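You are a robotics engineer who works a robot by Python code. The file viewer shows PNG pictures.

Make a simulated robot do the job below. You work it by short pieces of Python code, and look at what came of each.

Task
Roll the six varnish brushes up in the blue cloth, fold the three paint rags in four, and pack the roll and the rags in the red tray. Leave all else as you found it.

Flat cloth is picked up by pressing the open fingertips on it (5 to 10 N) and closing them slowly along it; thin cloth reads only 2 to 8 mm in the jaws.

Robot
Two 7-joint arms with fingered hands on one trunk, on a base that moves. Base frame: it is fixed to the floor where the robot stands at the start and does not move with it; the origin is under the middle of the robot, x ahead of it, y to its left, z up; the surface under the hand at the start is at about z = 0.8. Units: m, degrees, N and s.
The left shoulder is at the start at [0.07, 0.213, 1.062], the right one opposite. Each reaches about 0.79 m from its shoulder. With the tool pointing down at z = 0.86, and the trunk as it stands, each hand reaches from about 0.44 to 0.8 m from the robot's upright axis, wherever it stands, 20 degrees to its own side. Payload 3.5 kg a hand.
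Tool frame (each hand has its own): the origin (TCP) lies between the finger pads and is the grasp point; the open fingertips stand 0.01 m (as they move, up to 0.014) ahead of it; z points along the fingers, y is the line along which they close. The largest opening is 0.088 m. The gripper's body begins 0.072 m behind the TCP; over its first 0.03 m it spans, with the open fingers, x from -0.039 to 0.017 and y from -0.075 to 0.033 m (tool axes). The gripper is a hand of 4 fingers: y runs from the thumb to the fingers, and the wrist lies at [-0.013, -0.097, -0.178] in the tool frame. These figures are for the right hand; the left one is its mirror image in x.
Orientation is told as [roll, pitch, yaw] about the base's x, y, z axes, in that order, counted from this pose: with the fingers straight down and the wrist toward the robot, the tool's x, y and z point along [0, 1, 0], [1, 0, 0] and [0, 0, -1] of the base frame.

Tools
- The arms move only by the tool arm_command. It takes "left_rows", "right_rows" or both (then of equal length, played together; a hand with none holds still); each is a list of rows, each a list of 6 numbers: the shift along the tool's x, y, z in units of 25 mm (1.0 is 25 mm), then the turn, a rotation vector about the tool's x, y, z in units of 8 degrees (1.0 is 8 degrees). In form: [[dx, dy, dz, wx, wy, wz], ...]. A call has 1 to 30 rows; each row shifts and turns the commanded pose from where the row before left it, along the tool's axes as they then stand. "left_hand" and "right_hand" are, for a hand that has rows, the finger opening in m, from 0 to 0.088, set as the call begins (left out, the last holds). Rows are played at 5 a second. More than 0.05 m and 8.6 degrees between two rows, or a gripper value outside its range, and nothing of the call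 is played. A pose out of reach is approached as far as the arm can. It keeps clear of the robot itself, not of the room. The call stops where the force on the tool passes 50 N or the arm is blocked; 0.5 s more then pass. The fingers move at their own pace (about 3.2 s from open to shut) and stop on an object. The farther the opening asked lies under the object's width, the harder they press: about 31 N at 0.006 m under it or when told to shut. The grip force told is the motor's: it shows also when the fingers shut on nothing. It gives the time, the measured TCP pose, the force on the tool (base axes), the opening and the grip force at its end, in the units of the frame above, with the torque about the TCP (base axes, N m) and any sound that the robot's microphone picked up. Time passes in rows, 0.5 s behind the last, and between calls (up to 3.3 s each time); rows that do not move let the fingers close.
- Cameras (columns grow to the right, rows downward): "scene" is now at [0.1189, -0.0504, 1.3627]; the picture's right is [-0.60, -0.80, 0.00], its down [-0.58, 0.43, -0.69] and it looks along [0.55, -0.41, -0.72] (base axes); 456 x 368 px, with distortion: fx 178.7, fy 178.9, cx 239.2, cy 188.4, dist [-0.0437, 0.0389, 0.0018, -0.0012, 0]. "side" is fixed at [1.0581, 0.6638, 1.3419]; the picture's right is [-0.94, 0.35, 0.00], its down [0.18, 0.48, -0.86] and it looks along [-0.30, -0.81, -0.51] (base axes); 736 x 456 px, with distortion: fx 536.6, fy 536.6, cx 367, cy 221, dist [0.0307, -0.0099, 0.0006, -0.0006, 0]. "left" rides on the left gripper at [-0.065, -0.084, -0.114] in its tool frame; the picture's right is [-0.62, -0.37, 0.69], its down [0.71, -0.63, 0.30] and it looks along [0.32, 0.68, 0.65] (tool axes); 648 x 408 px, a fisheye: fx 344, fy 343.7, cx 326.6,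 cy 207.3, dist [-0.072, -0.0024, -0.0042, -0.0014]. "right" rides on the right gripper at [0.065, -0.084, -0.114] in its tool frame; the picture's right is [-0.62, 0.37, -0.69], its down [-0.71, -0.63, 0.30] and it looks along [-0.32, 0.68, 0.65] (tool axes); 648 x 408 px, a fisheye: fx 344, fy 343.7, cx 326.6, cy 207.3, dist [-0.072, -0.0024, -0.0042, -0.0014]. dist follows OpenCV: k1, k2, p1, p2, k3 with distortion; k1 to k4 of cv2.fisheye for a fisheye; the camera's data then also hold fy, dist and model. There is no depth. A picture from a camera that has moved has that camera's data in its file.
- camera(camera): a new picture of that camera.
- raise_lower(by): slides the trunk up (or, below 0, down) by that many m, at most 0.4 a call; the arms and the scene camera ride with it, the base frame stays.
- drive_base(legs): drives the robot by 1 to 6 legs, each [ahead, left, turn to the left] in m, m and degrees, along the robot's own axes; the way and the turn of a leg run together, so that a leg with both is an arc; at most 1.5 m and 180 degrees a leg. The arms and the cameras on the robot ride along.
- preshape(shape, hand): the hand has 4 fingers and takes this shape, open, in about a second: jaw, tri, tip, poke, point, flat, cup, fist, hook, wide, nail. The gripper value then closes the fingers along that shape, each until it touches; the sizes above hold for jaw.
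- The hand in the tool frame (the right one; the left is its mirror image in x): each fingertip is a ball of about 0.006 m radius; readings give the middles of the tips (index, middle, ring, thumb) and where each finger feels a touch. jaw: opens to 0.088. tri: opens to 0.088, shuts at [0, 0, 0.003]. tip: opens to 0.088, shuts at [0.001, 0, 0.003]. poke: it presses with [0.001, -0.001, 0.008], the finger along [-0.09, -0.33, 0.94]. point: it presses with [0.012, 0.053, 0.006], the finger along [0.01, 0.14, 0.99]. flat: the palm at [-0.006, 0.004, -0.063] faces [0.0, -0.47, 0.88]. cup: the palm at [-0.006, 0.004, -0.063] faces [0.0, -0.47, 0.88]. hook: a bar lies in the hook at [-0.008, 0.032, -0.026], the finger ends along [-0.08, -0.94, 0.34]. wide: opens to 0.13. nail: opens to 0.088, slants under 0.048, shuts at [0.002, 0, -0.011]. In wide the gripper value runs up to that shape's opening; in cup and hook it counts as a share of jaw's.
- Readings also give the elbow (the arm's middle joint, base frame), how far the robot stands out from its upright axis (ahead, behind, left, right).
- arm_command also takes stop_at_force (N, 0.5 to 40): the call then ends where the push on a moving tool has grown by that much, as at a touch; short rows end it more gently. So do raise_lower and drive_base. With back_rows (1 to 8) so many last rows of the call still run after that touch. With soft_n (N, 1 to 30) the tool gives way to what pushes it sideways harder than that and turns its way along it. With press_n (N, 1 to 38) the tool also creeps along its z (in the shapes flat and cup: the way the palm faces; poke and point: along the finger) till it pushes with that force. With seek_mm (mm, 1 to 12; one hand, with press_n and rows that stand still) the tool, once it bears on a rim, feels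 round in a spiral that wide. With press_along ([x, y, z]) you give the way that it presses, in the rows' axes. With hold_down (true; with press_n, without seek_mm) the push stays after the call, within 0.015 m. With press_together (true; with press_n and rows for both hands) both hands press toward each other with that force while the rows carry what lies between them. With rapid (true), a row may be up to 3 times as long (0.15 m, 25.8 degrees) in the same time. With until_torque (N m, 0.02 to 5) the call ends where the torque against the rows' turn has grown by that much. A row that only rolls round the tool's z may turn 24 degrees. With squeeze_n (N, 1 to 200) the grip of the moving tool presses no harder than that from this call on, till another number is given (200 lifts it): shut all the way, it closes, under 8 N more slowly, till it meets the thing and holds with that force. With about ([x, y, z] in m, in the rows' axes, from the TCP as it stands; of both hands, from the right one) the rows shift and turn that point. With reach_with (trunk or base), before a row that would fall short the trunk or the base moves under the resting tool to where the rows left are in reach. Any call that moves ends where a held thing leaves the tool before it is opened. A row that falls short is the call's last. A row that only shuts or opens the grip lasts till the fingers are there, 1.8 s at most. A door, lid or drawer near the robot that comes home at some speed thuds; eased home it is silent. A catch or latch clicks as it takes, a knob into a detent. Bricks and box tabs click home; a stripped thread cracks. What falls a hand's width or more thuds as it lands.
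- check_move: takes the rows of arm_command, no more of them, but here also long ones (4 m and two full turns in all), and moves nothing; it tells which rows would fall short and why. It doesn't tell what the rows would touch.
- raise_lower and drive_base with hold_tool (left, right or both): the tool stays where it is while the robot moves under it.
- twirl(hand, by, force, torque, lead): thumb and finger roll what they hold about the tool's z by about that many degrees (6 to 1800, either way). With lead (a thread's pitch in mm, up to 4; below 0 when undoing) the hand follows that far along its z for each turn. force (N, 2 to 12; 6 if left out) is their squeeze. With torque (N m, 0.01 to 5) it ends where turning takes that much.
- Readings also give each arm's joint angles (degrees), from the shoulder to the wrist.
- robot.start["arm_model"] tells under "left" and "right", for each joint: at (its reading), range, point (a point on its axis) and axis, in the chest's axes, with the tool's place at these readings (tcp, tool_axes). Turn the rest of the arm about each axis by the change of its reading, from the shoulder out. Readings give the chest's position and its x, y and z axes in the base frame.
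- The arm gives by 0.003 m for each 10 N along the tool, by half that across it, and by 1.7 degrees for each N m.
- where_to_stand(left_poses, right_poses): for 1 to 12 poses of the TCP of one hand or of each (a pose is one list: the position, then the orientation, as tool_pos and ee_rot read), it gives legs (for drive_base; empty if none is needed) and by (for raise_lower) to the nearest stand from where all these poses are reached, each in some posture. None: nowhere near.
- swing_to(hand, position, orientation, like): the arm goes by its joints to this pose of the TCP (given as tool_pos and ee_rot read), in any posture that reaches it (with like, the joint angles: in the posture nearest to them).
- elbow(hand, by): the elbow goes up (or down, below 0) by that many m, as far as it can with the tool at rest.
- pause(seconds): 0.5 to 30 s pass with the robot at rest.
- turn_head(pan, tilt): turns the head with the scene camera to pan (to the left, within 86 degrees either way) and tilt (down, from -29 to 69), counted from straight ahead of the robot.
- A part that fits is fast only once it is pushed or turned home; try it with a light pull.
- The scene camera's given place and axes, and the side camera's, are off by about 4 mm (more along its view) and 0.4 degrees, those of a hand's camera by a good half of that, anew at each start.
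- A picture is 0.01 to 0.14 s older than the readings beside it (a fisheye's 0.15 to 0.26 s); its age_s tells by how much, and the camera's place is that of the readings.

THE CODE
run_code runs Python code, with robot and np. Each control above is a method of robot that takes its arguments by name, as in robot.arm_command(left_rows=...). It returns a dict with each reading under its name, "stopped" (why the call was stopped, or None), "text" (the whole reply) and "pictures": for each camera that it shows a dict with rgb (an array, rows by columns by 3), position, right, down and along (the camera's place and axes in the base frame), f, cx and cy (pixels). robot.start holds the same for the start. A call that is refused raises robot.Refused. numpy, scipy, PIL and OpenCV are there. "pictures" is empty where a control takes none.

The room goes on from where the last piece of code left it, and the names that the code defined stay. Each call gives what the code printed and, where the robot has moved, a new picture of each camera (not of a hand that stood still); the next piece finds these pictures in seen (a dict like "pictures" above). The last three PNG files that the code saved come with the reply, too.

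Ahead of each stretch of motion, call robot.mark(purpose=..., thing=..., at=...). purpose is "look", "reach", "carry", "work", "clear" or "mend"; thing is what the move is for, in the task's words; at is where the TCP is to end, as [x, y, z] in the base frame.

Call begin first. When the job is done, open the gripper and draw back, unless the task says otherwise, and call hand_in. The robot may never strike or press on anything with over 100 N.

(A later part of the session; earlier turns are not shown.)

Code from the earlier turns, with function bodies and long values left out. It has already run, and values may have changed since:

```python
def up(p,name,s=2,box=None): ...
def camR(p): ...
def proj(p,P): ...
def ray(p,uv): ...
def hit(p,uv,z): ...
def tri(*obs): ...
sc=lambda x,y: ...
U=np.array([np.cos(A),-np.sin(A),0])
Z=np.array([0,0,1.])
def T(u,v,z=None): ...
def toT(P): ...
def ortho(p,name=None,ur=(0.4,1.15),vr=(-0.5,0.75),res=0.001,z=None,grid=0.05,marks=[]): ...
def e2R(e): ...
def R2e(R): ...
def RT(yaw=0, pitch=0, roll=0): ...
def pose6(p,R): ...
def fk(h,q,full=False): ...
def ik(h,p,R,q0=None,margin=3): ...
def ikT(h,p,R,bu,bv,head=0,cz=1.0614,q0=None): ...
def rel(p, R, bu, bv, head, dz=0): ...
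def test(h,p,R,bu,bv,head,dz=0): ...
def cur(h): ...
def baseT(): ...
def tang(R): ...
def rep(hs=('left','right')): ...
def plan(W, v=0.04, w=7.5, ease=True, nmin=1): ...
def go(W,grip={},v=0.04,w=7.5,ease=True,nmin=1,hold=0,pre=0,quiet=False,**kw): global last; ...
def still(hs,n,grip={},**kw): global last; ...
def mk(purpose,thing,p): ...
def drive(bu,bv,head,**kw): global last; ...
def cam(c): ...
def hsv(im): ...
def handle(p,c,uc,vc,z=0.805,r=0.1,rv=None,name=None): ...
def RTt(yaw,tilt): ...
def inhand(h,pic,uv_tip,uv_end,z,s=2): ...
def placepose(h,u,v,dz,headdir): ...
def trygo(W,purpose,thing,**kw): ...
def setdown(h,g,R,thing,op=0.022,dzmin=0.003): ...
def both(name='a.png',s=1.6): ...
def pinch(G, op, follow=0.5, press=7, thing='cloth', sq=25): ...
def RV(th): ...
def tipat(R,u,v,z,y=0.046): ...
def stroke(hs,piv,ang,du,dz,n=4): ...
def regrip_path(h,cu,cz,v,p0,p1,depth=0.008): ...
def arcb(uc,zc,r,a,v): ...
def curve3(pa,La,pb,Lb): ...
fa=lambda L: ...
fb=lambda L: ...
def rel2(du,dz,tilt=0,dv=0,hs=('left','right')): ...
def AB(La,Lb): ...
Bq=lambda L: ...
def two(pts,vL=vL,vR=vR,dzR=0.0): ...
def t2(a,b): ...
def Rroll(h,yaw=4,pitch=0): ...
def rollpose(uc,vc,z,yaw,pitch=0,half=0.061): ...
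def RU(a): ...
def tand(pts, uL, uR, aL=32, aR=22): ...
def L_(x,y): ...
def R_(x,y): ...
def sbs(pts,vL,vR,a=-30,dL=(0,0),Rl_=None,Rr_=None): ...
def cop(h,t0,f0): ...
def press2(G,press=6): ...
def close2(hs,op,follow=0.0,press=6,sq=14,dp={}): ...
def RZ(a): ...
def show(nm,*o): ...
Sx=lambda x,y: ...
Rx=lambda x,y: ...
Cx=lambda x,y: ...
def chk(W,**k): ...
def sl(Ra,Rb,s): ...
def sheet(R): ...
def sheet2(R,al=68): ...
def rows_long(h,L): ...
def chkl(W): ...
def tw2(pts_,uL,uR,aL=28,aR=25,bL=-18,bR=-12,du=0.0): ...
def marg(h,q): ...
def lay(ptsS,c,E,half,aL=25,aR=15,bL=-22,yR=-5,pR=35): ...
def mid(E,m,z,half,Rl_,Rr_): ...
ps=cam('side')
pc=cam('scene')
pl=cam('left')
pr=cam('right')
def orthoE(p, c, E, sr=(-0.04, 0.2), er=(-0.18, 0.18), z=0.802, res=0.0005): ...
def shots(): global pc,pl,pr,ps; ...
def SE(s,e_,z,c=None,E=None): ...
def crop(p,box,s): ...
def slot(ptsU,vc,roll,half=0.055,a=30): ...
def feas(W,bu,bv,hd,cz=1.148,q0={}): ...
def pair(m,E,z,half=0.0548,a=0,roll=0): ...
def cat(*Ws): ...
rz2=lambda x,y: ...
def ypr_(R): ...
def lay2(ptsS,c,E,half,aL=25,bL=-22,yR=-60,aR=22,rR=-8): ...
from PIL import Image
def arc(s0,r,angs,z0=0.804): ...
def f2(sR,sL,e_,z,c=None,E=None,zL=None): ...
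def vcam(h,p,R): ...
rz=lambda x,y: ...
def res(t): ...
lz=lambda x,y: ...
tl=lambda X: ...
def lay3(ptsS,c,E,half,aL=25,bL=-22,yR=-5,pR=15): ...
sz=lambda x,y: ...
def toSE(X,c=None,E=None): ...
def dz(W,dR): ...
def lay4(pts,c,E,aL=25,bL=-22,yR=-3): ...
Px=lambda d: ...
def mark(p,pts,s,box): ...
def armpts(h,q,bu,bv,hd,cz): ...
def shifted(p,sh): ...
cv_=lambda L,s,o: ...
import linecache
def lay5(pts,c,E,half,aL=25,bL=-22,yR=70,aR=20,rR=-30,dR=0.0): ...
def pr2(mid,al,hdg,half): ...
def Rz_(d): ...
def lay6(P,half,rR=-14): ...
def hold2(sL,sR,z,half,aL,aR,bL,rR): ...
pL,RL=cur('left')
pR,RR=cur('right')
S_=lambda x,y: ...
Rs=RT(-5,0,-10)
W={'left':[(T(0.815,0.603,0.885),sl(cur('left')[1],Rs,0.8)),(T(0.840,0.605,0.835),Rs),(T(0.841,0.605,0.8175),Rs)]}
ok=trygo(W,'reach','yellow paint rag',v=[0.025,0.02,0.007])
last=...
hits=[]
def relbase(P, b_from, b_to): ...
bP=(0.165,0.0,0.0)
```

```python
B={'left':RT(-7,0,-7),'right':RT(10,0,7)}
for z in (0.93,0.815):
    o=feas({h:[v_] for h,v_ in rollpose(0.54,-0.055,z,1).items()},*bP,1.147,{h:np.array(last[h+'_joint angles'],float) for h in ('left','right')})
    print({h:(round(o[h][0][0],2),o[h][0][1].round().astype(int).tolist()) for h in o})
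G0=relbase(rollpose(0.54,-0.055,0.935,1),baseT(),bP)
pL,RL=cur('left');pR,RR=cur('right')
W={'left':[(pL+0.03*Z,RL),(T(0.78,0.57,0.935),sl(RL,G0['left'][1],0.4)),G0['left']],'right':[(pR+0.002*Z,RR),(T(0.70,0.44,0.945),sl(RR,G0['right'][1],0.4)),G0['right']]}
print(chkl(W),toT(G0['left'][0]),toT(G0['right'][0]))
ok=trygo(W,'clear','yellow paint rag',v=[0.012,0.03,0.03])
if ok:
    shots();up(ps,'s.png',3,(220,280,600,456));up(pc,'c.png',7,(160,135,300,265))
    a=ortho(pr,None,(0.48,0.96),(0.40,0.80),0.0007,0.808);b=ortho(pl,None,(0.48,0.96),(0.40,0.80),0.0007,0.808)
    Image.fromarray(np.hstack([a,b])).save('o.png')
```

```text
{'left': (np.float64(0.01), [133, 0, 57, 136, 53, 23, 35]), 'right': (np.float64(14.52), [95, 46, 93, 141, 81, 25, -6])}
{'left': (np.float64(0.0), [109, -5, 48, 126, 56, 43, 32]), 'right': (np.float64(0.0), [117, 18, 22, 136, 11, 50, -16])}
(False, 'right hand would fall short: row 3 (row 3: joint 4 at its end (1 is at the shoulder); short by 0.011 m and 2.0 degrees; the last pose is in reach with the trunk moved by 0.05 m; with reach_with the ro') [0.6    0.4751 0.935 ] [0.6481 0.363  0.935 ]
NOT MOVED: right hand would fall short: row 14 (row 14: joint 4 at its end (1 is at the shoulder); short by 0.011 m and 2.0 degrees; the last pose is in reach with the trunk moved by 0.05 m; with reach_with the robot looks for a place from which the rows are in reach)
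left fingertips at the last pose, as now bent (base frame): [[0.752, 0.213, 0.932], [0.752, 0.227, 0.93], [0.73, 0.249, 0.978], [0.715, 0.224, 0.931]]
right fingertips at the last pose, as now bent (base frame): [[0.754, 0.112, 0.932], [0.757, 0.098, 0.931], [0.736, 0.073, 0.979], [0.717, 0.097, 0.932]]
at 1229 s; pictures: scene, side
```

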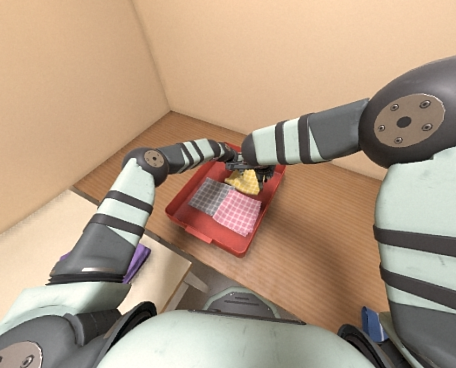

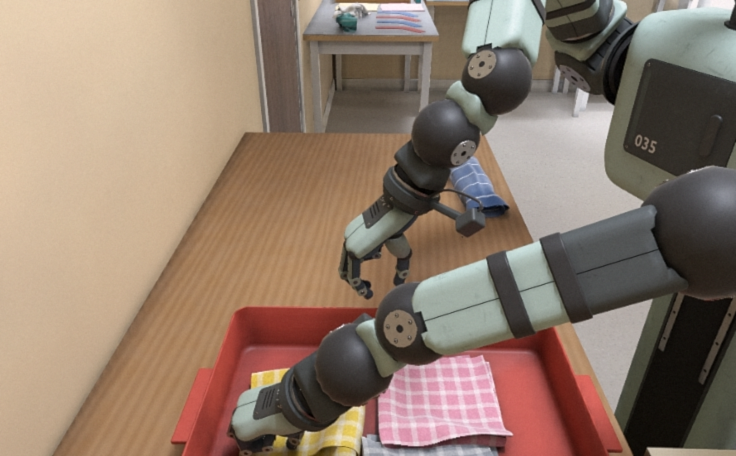

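```python
bP=(0.115,0.0,0.0)
G0=relbase(rollpose(0.54,-0.055,0.935,1),baseT(),bP)
W={'left':[(pL+0.03*Z,RL),(T(0.79,0.57,0.935),sl(RL,G0['left'][1],0.4)),G0['left']],'right':[(pR+0.002*Z,RR),(T(0.72,0.44,0.945),sl(RR,G0['right'][1],0.4)),G0['right']]}
print(chkl(W),toT(G0['left'][0]),toT(G0['right'][0]))
ok=trygo(W,'clear','yellow paint rag',v=[0.012,0.03,0.03])
if ok:
    shots();up(ps,'s.png',3,(220,280,600,456));up(pc,'c.png',7,(160,135,300,265))
    a=ortho(pr,None,(0.48,0.96),(0.40,0.80),0.0007,0.808);b=ortho(pl,None,(0.48,0.96),(0.40,0.80),0.0007,0.808)
    Image.fromarray(np.hstack([a,b])).save('o.png')
```

```text
(True, '') [0.6463 0.494  0.935 ] [0.6944 0.3819 0.935 ]
L t 1232.2 uvz [0.6476 0.4939 0.9339] ypr [16.  -0.5 -6.7] F [-1.0, -0.8, -0.8] gap 0.0258 grip 0.1 q [127, 9, 58, 127, 54, 21, 19] {}
R t 1232.2 uvz [0.6946 0.382  0.9353] ypr [33.  -0.   6.6] F [0.2, 1.8, -0.2] gap 0.0258 grip 0.0 q [142, 21, 29, 136, 25, 24, -4] {}
at 1232 s; pictures: scene, right, left, side, s.png, c.png, o.png
```

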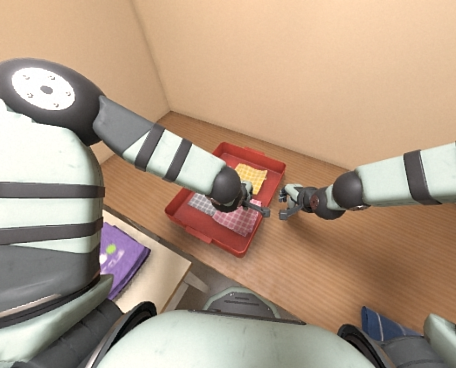

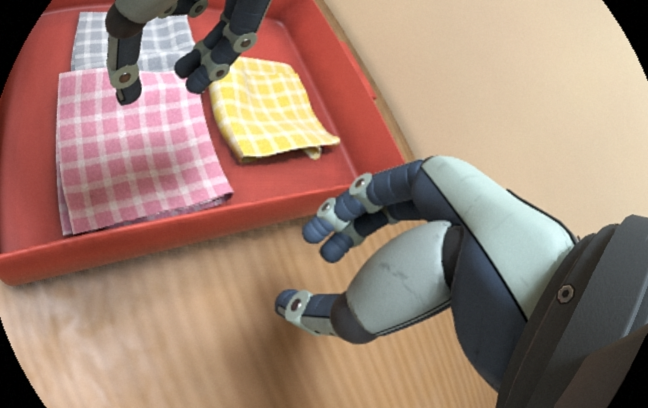

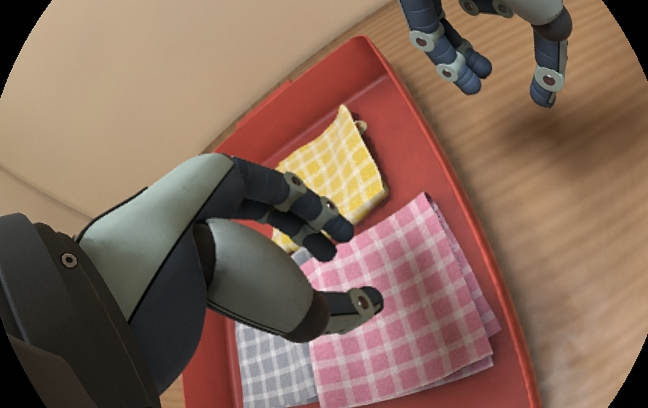

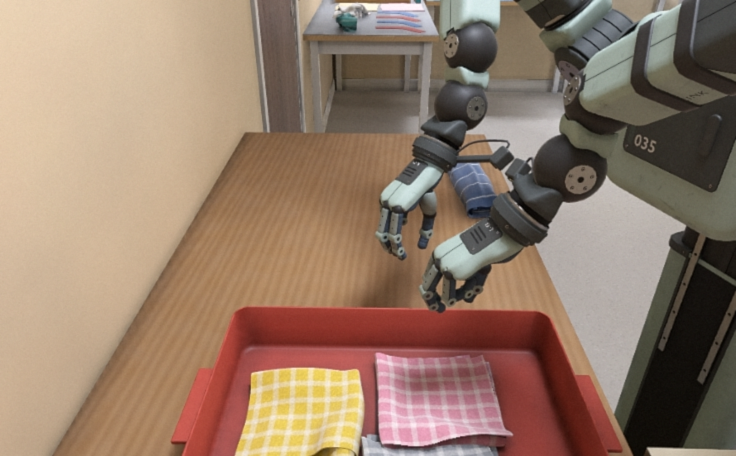

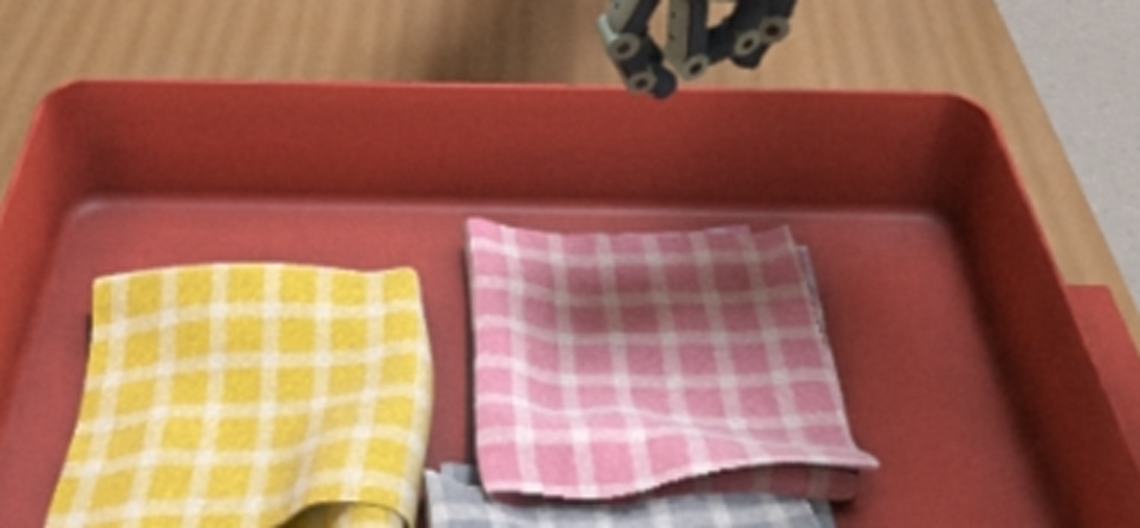

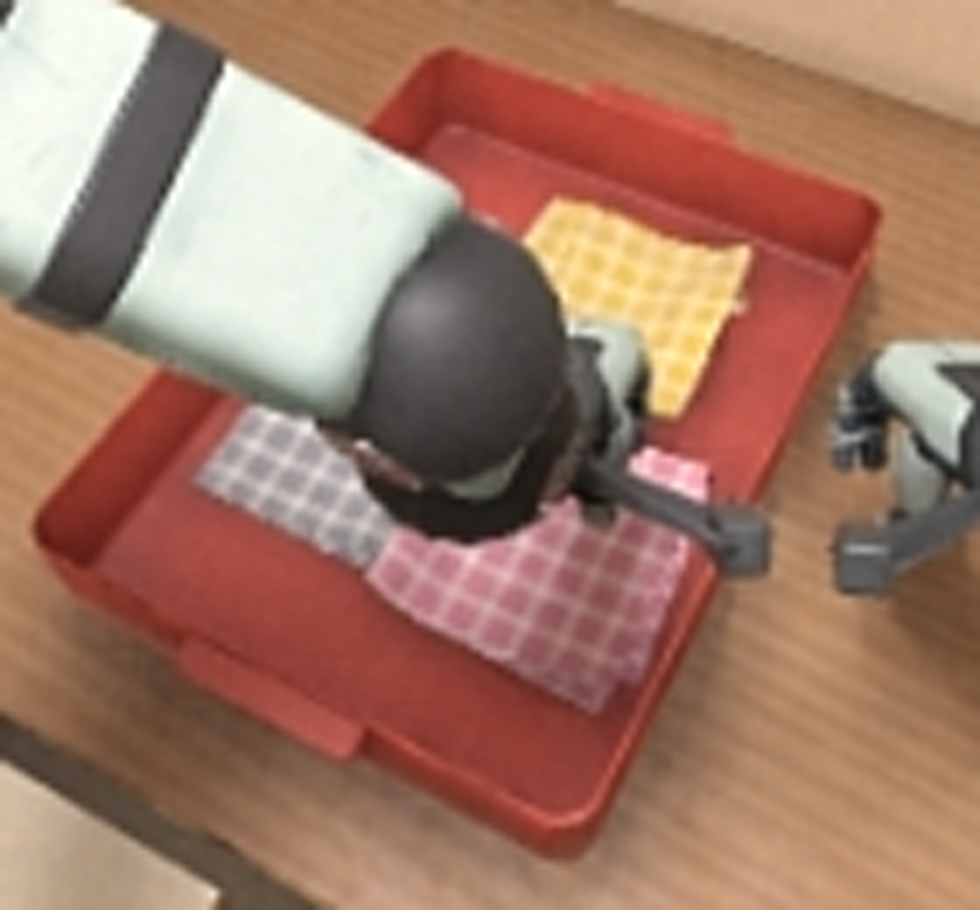

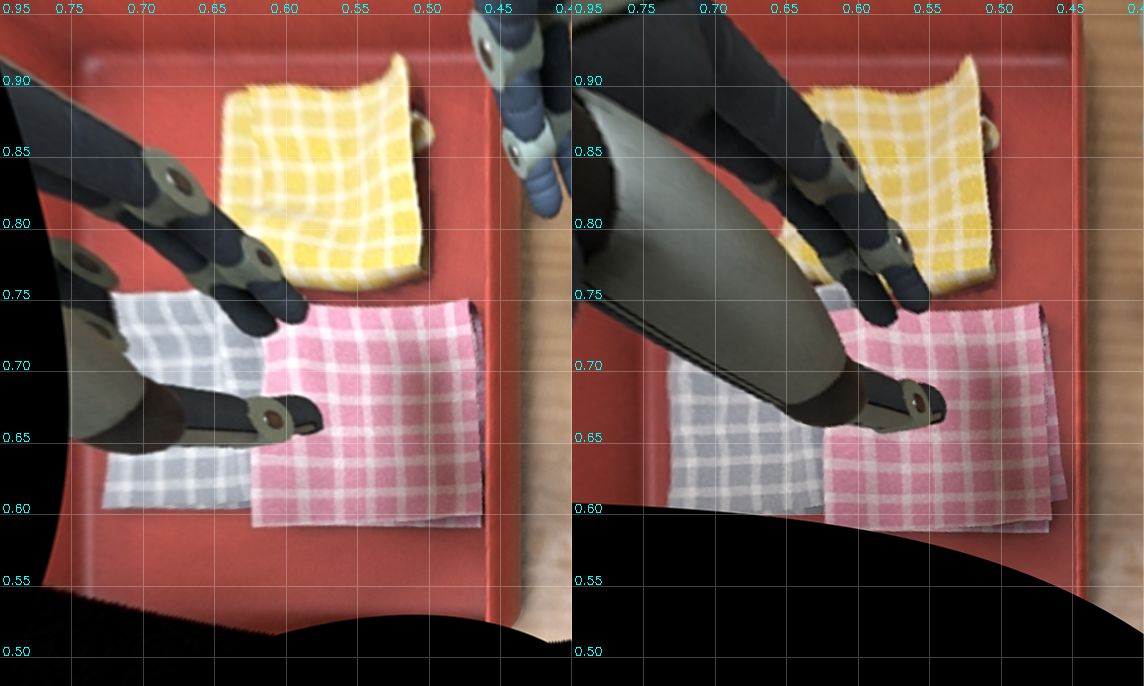

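```python
acc=np.mean([cam('right')['rgb'].astype(float) for i in range(5)],0).astype(np.uint8)
up(acc,'r.png',8,(200,45,355,180))
acc=np.mean([cam('left')['rgb'].astype(float) for i in range(5)],0).astype(np.uint8)
up(acc,'l.png',8,(280,90,410,230))
```

```text
at 1232 s; pictures: r.png, l.png
```

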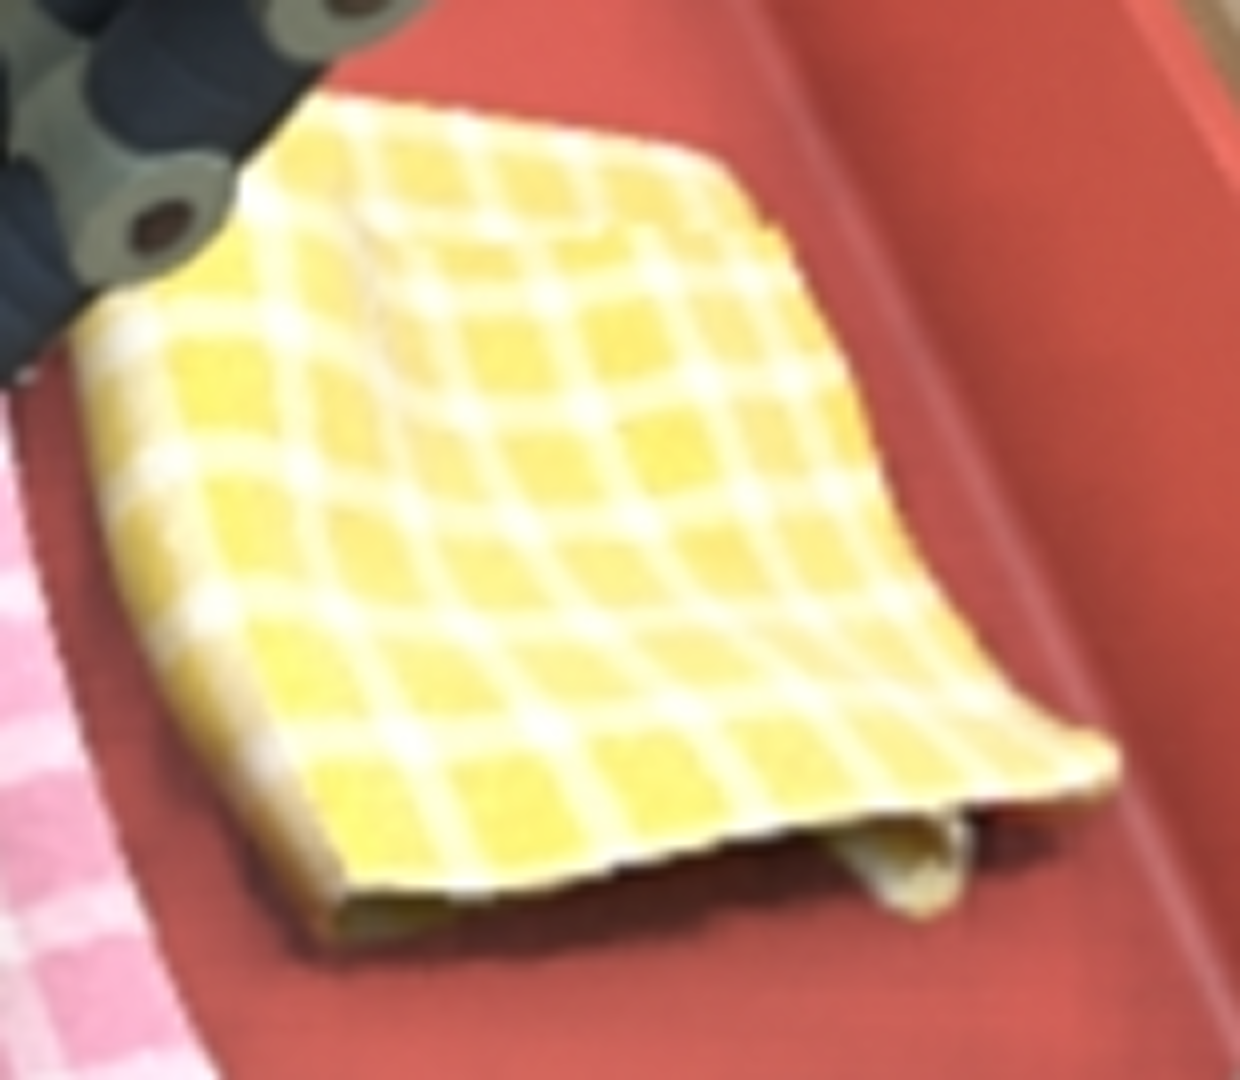

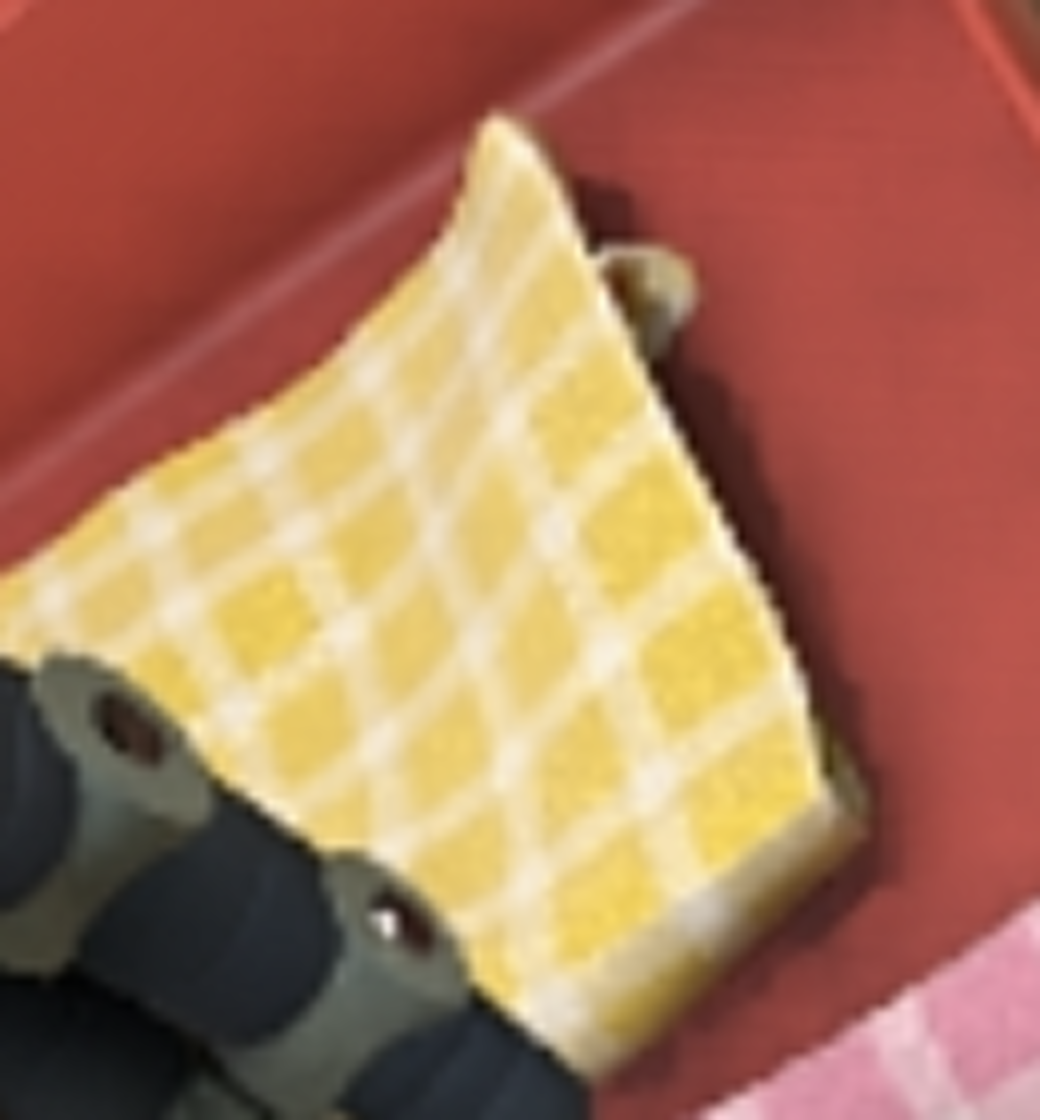

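```python
mk('reach','blue roll',T(0.54,-0.055,0.935))
last=robot.preshape(shape='jaw',hand='right');last=robot.preshape(shape='jaw',hand='left')
drive(*bP)
rep();shots();both()
a=ortho(pl,None,(0.44,0.66),(-0.24,0.13),0.0005,0.82);b=ortho(pr,None,(0.44,0.66),(-0.24,0.13),0.0005,0.82)
Image.fromarray(np.vstack([a,b])).save('o.png')
up(ps,'s.png',6,(400,110,560,240))
```

```text
base [ 0.114  -0.0091 -0.1   ] None chest z 1.147
L t 1236.8 uvz [ 0.5371 -0.0015  0.9344] ypr [-6.6 -0.4 -6.6] F [-0.8, -0.6, -0.9] gap 0.0874 grip 0.1 q [127, 9, 58, 127, 55, 21, 19] {}
R t 1236.8 uvz [ 0.538  -0.1222  0.9351] ypr [10.7  0.2  7.1] F [1.1, 1.7, 0.0] gap 0.0872 grip 0.0 q [142, 21, 29, 136, 24, 24, -5] {}
at 1237 s; pictures: scene, right, left, side, a.png, o.png, s.png
```

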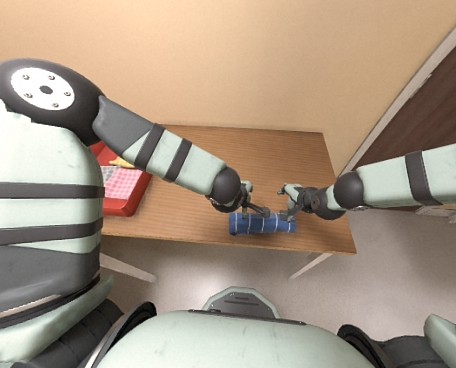

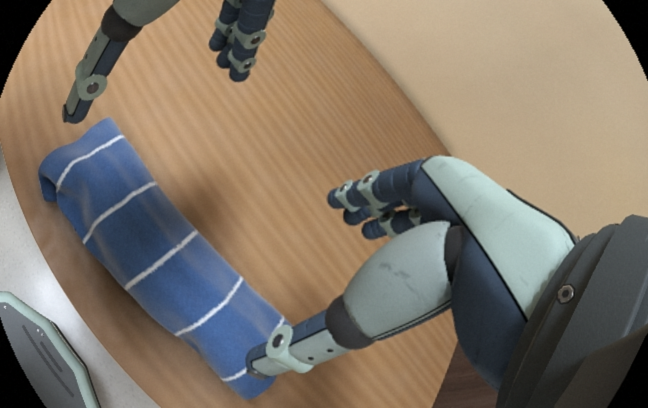

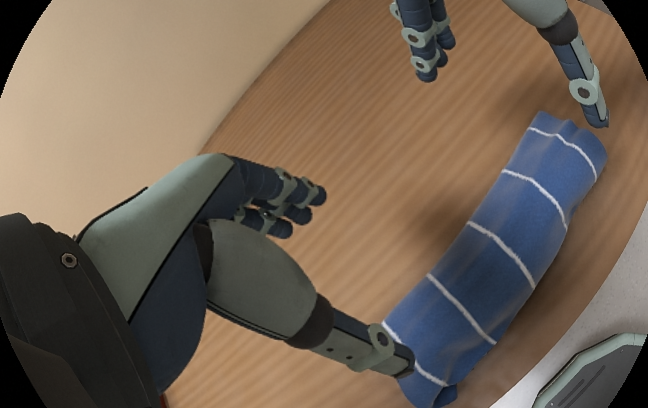

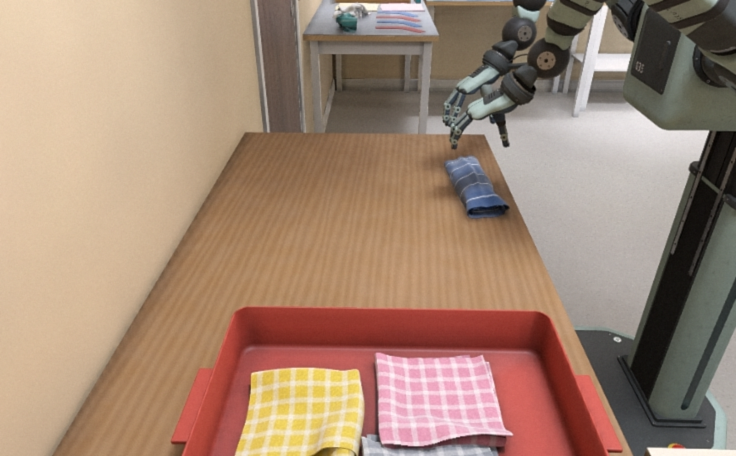

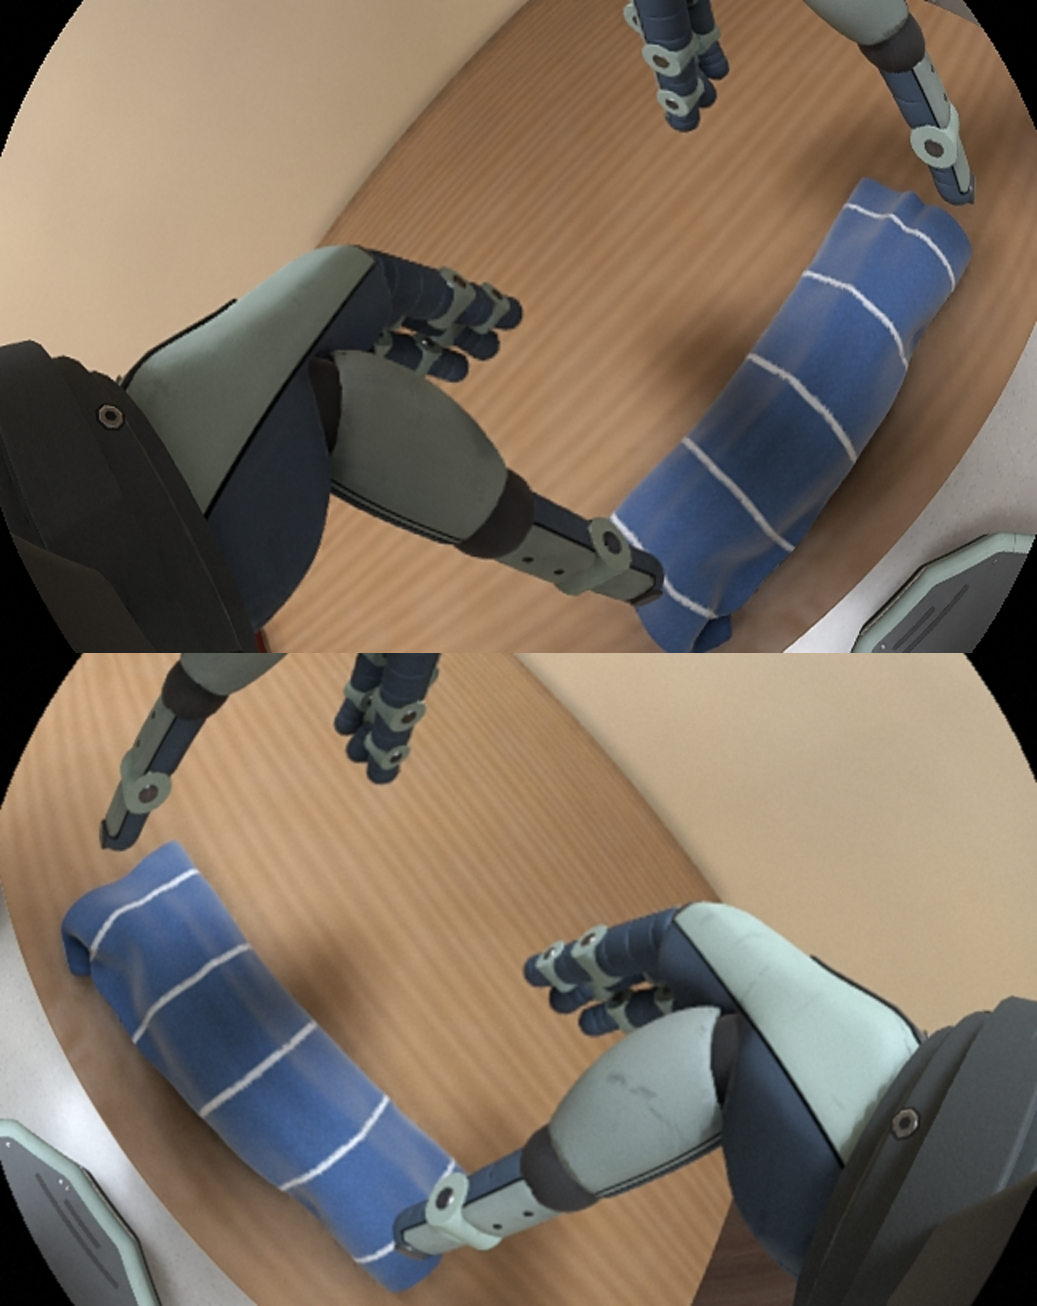

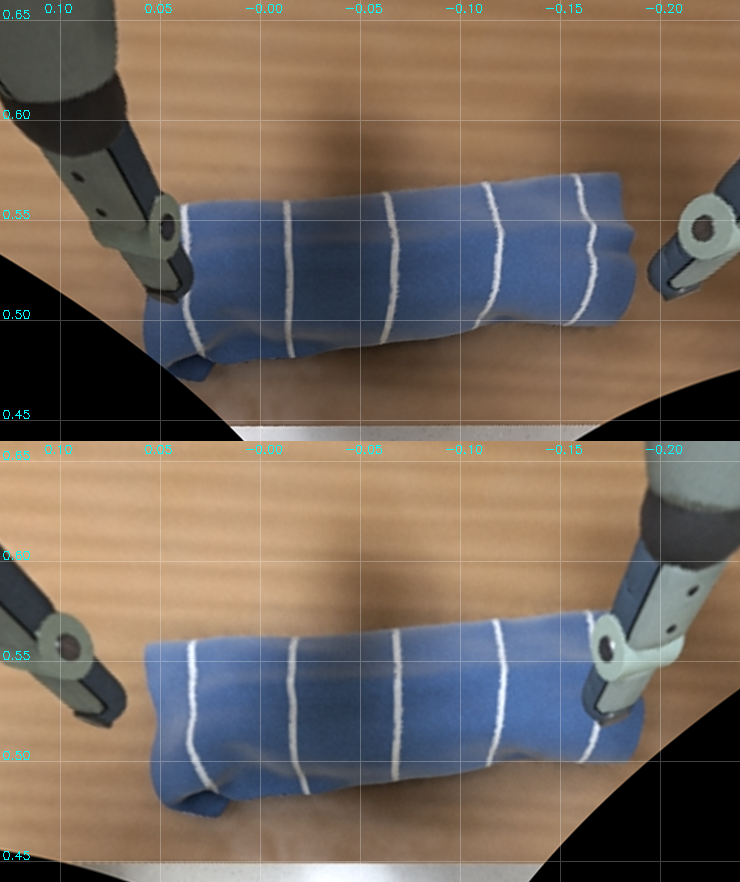

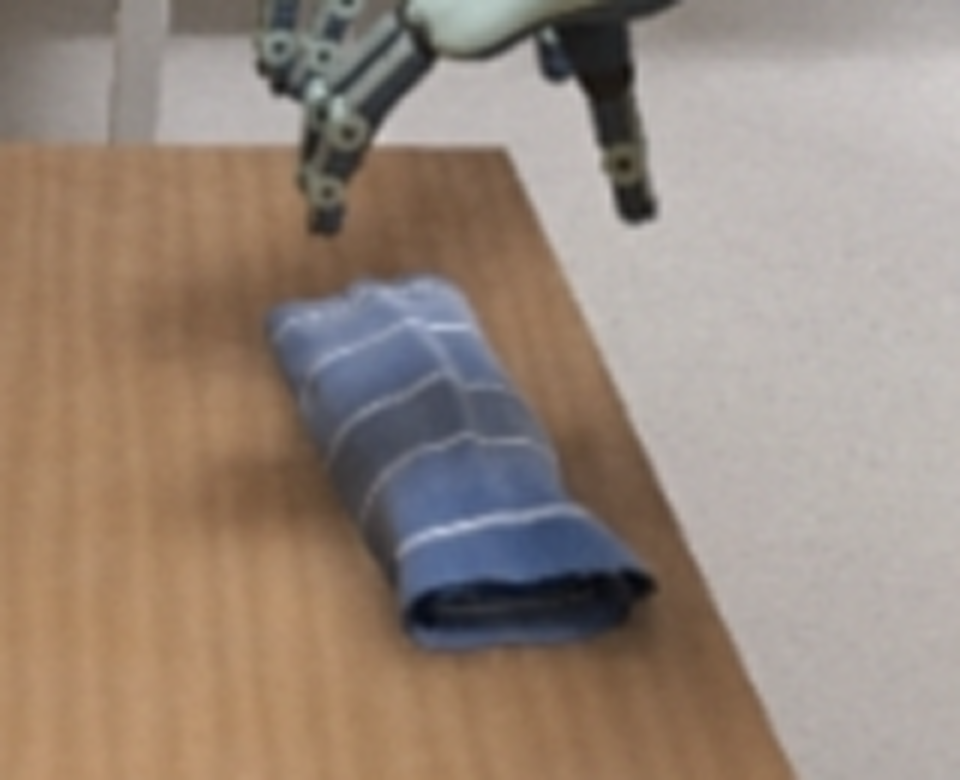

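```python
def RP(*a,**k): return {h:[v_] for h,v_ in rollpose(*a,**k).items()}
bT=(0.25,0.323,22)
SEQ=[(0.66,0.96,0),(0.657,0.876,3),(0.644,0.857,3),(0.612,0.839,0),(0.587,0.829,-2),(0.574,0.824,-4)]
Wp=cat(*[RP(u,0.599,z,0,p_) for u,z,p_ in SEQ])
o=feas(Wp,*bT,1.147,{'left':np.array([146,57,54,120,46,-22,-31.]),'right':np.array([150,-5,60,110,54,-25,42.])})
print({h:([round(x[0],2) for x in o[h]],o[h][-1][1].round().astype(int).tolist()) for h in o})
W=RP(0.5275,-0.064,0.850,5.5)
ok=trygo(W,'reach','blue roll',v=0.02,grip={'left':0.088,'right':0.088})
shots();both()
a=ortho(pl,None,(0.44,0.66),(-0.24,0.13),0.0005,0.82);b=ortho(pr,None,(0.44,0.66),(-0.24,0.13),0.0005,0.82)
Image.fromarray(np.vstack([a,b])).save('o.png')
up(ps,'s.png',6,(400,110,560,240))
for h in ('left','right'):
    p,R=cur(h);print(h,[toT(p+R@np.array(t)).round(3).tolist() for t in last[h+'_fingertips']])
```

```text
{'left': ([np.float64(0.0), np.float64(0.0), np.float64(0.0), np.float64(0.0), np.float64(0.0), np.float64(0.0)], [112, 55, 37, 121, 21, 15, -63]), 'right': ([np.float64(0.0), np.float64(0.0), np.float64(0.0), np.float64(0.0), np.float64(0.0), np.float64(0.0)], [107, -20, 58, 106, 69, 22, 51])}
L t 1238.3 uvz [ 0.5213 -0.0018  0.8496] ypr [-1.4 -0.2 -7. ] F [-0.7, -0.2, -1.1] gap 0.0874 grip 0.1 q [115, -1, 51, 124, 56, 34, 32] {}
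R t 1238.3 uvz [ 0.5338 -0.1239  0.8498] ypr [15.3  0.3  7.1] F [0.9, 1.3, 0.0] gap 0.0872 grip 0.0 q [124, 23, 25, 132, 13, 36, -22] {}
left [[0.57, -0.008, 0.848], [0.57, 0.006, 0.845], [0.572, 0.02, 0.846], [0.471, -0.001, 0.848]]
right [[0.578, -0.107, 0.848], [0.584, -0.119, 0.845], [0.588, -0.132, 0.847], [0.485, -0.137, 0.849]]
at 1238 s; pictures: scene, right, left, side, a.png, o.png, s.png
```

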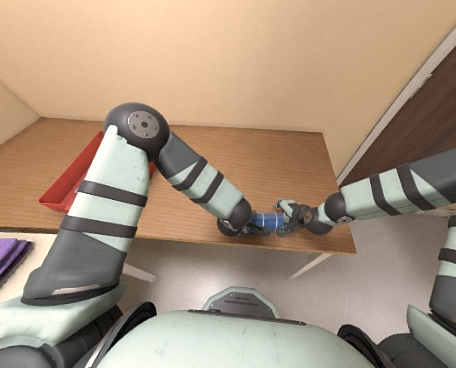

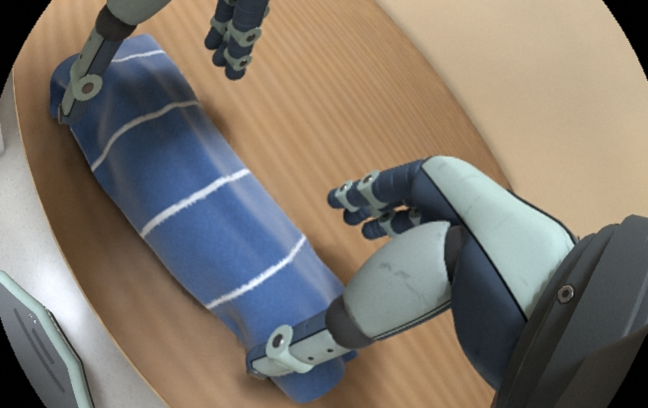

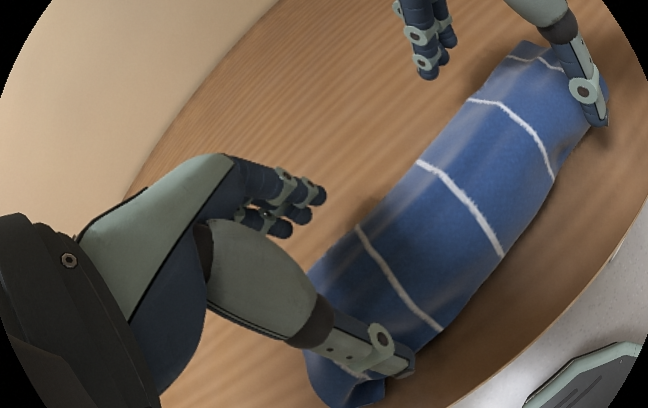

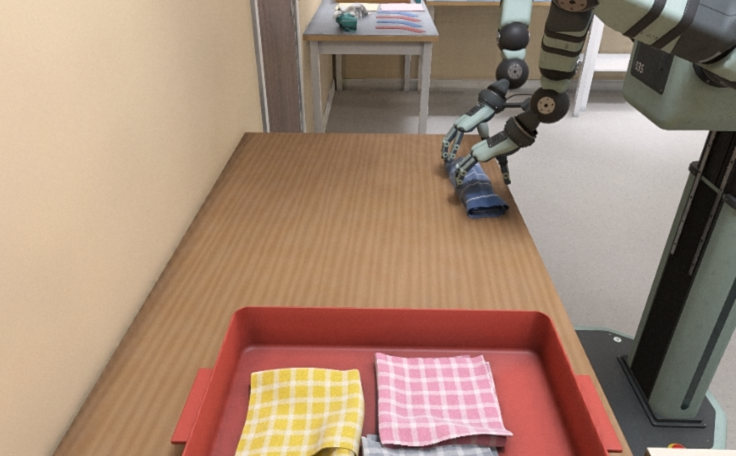

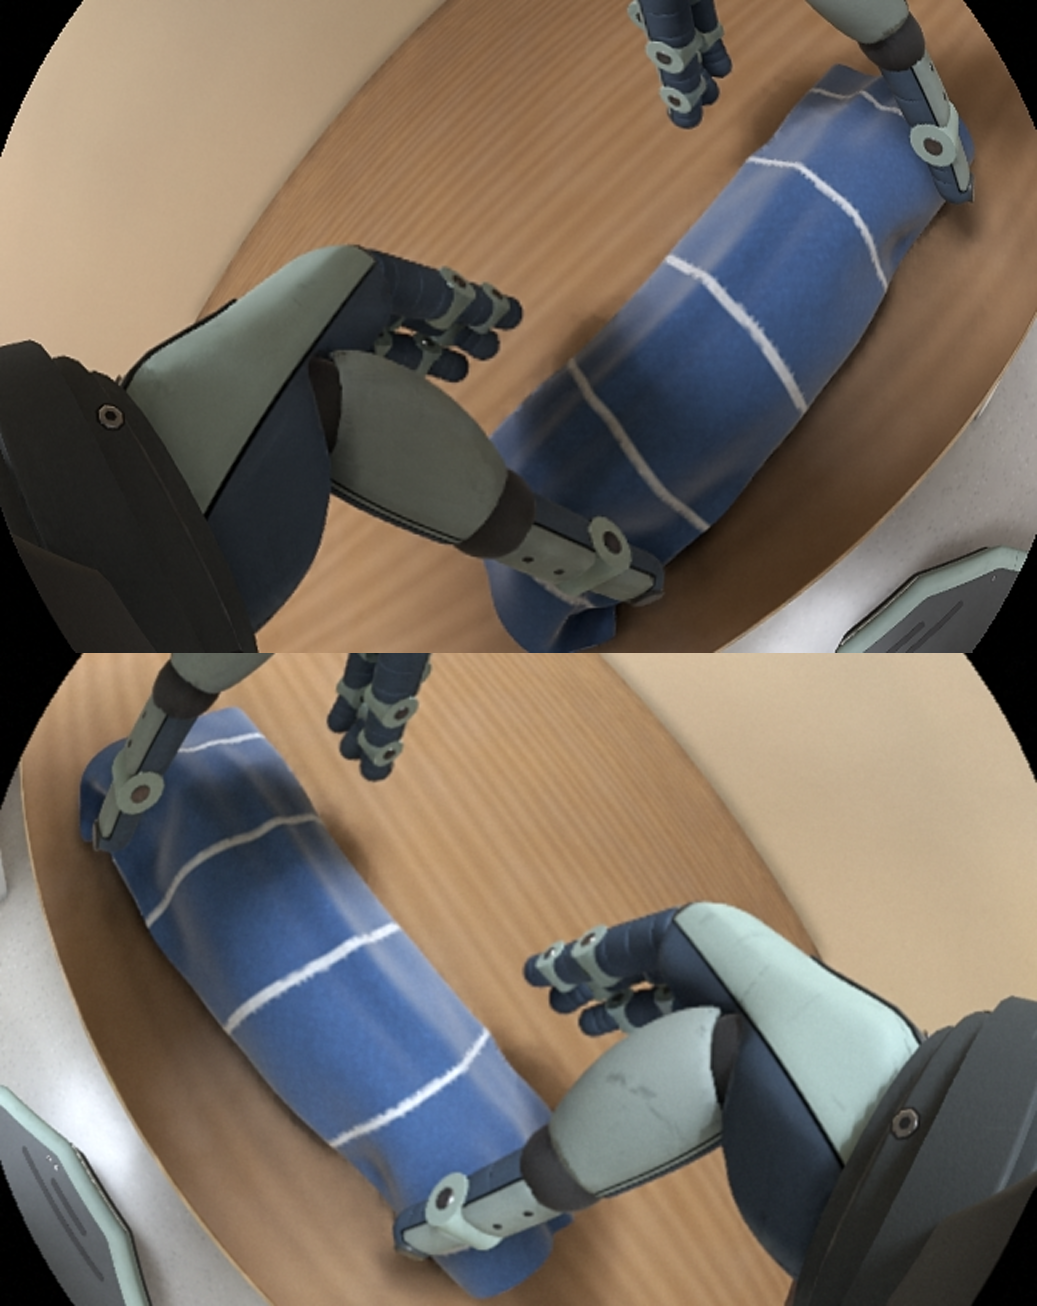

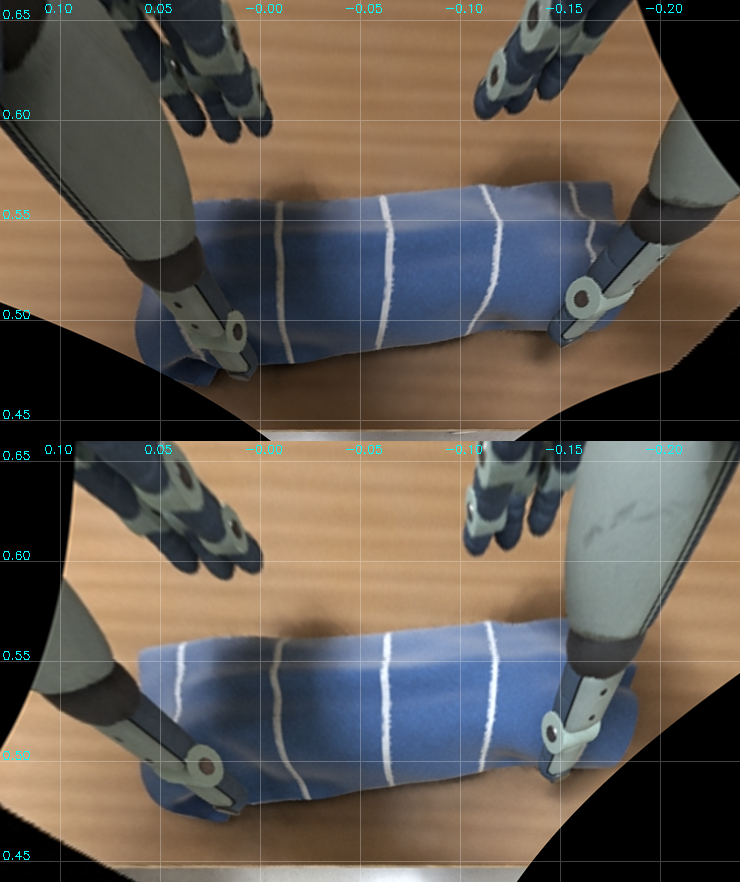

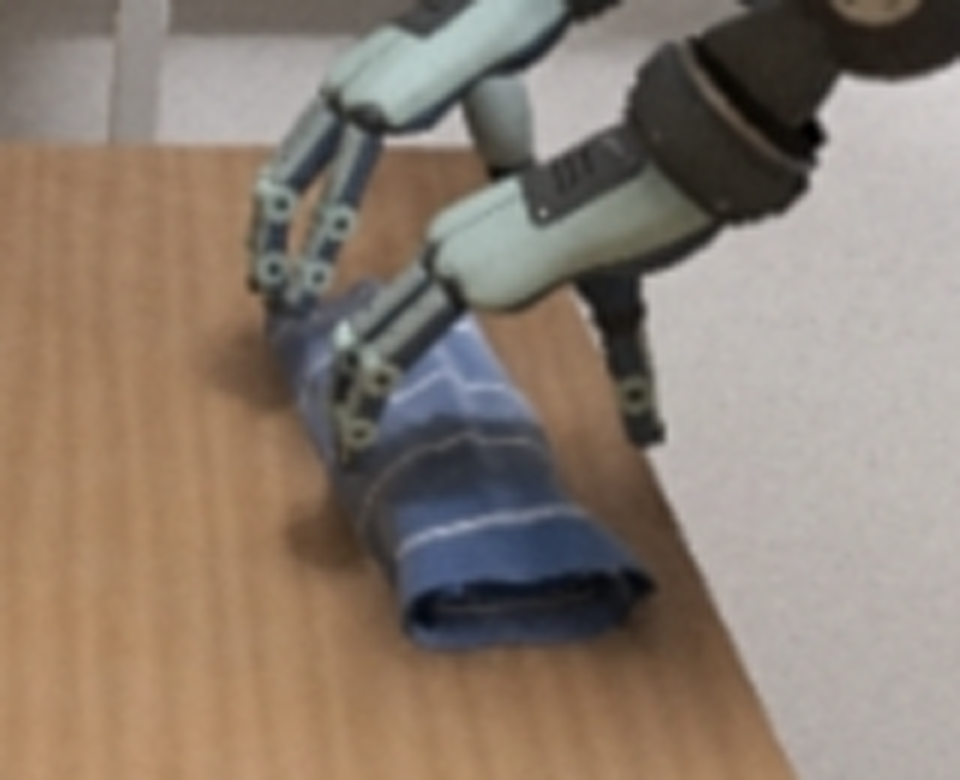

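```python
G=rollpose(0.5265,-0.064,0.8155,5.5)
mk('reach','blue roll',G['left'][0])
go({h:[G[h]] for h in G},v=0.005,stop_at_force=4,ease=False)
if not last.get('stopped'):
    mk('work','blue roll: grip',G['left'][0])
    still(['left','right'],6,grip={'left':0.0,'right':0.0},squeeze_n=7)
    for h in ('left','right'): print(last[h+'_fingertips'])
shots();both();up(ps,'s.png',6,(400,110,560,240))
```

```text
L t 1240.6 uvz [ 0.521  -0.0037  0.8154] ypr [-1.4  0.2 -6.9] F [-1.0, -0.3, -0.8] gap 0.0874 grip 0.1 q [109, -3, 48, 121, 56, 39, 31] {}
R t 1240.6 uvz [ 0.5326 -0.1252  0.8151] ypr [15.6 -0.3  6.7] F [0.7, 1.3, 0.1] gap 0.0872 grip 0.0 q [117, 22, 24, 128, 9, 39, -27] {}
L t 1245.6 uvz [ 0.5213 -0.003   0.8157] ypr [-1.4  0.3 -6.9] F [-0.8, -0.5, 0.7] gap 0.0494 grip 6.6 q [109, -3, 48, 121, 56, 40, 31] {'left_touch': [[-0.0058, 0.0186, 0.0032], [0.0078, 0.0169, 0.0039], None, None]}
R t 1245.6 uvz [ 0.5327 -0.1255  0.8155] ypr [15.8 -0.2  6.7] F [-0.5, 1.5, 1.4] gap 0.0642 grip 7.2 q [117, 23, 24, 128, 9, 39, -27] {'right_touch': [None, [-0.0078, 0.0262, 0.0038], None, [-0.0015, -0.0308, 0.0037]]}
[[-0.0052, 0.0239, 0.0033], [0.0089, 0.0221, 0.0025], [0.0233, 0.0191, 0.0003], [-0.0014, -0.0426, 0.0014]]
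[[0.0053, 0.04, 0.0048], [-0.0082, 0.03, 0.004], [-0.0231, 0.0288, 0.0004], [0.0, -0.0375, 0.0032]]
at 1247 s; pictures: scene, right, left, side, a.png, s.png
```

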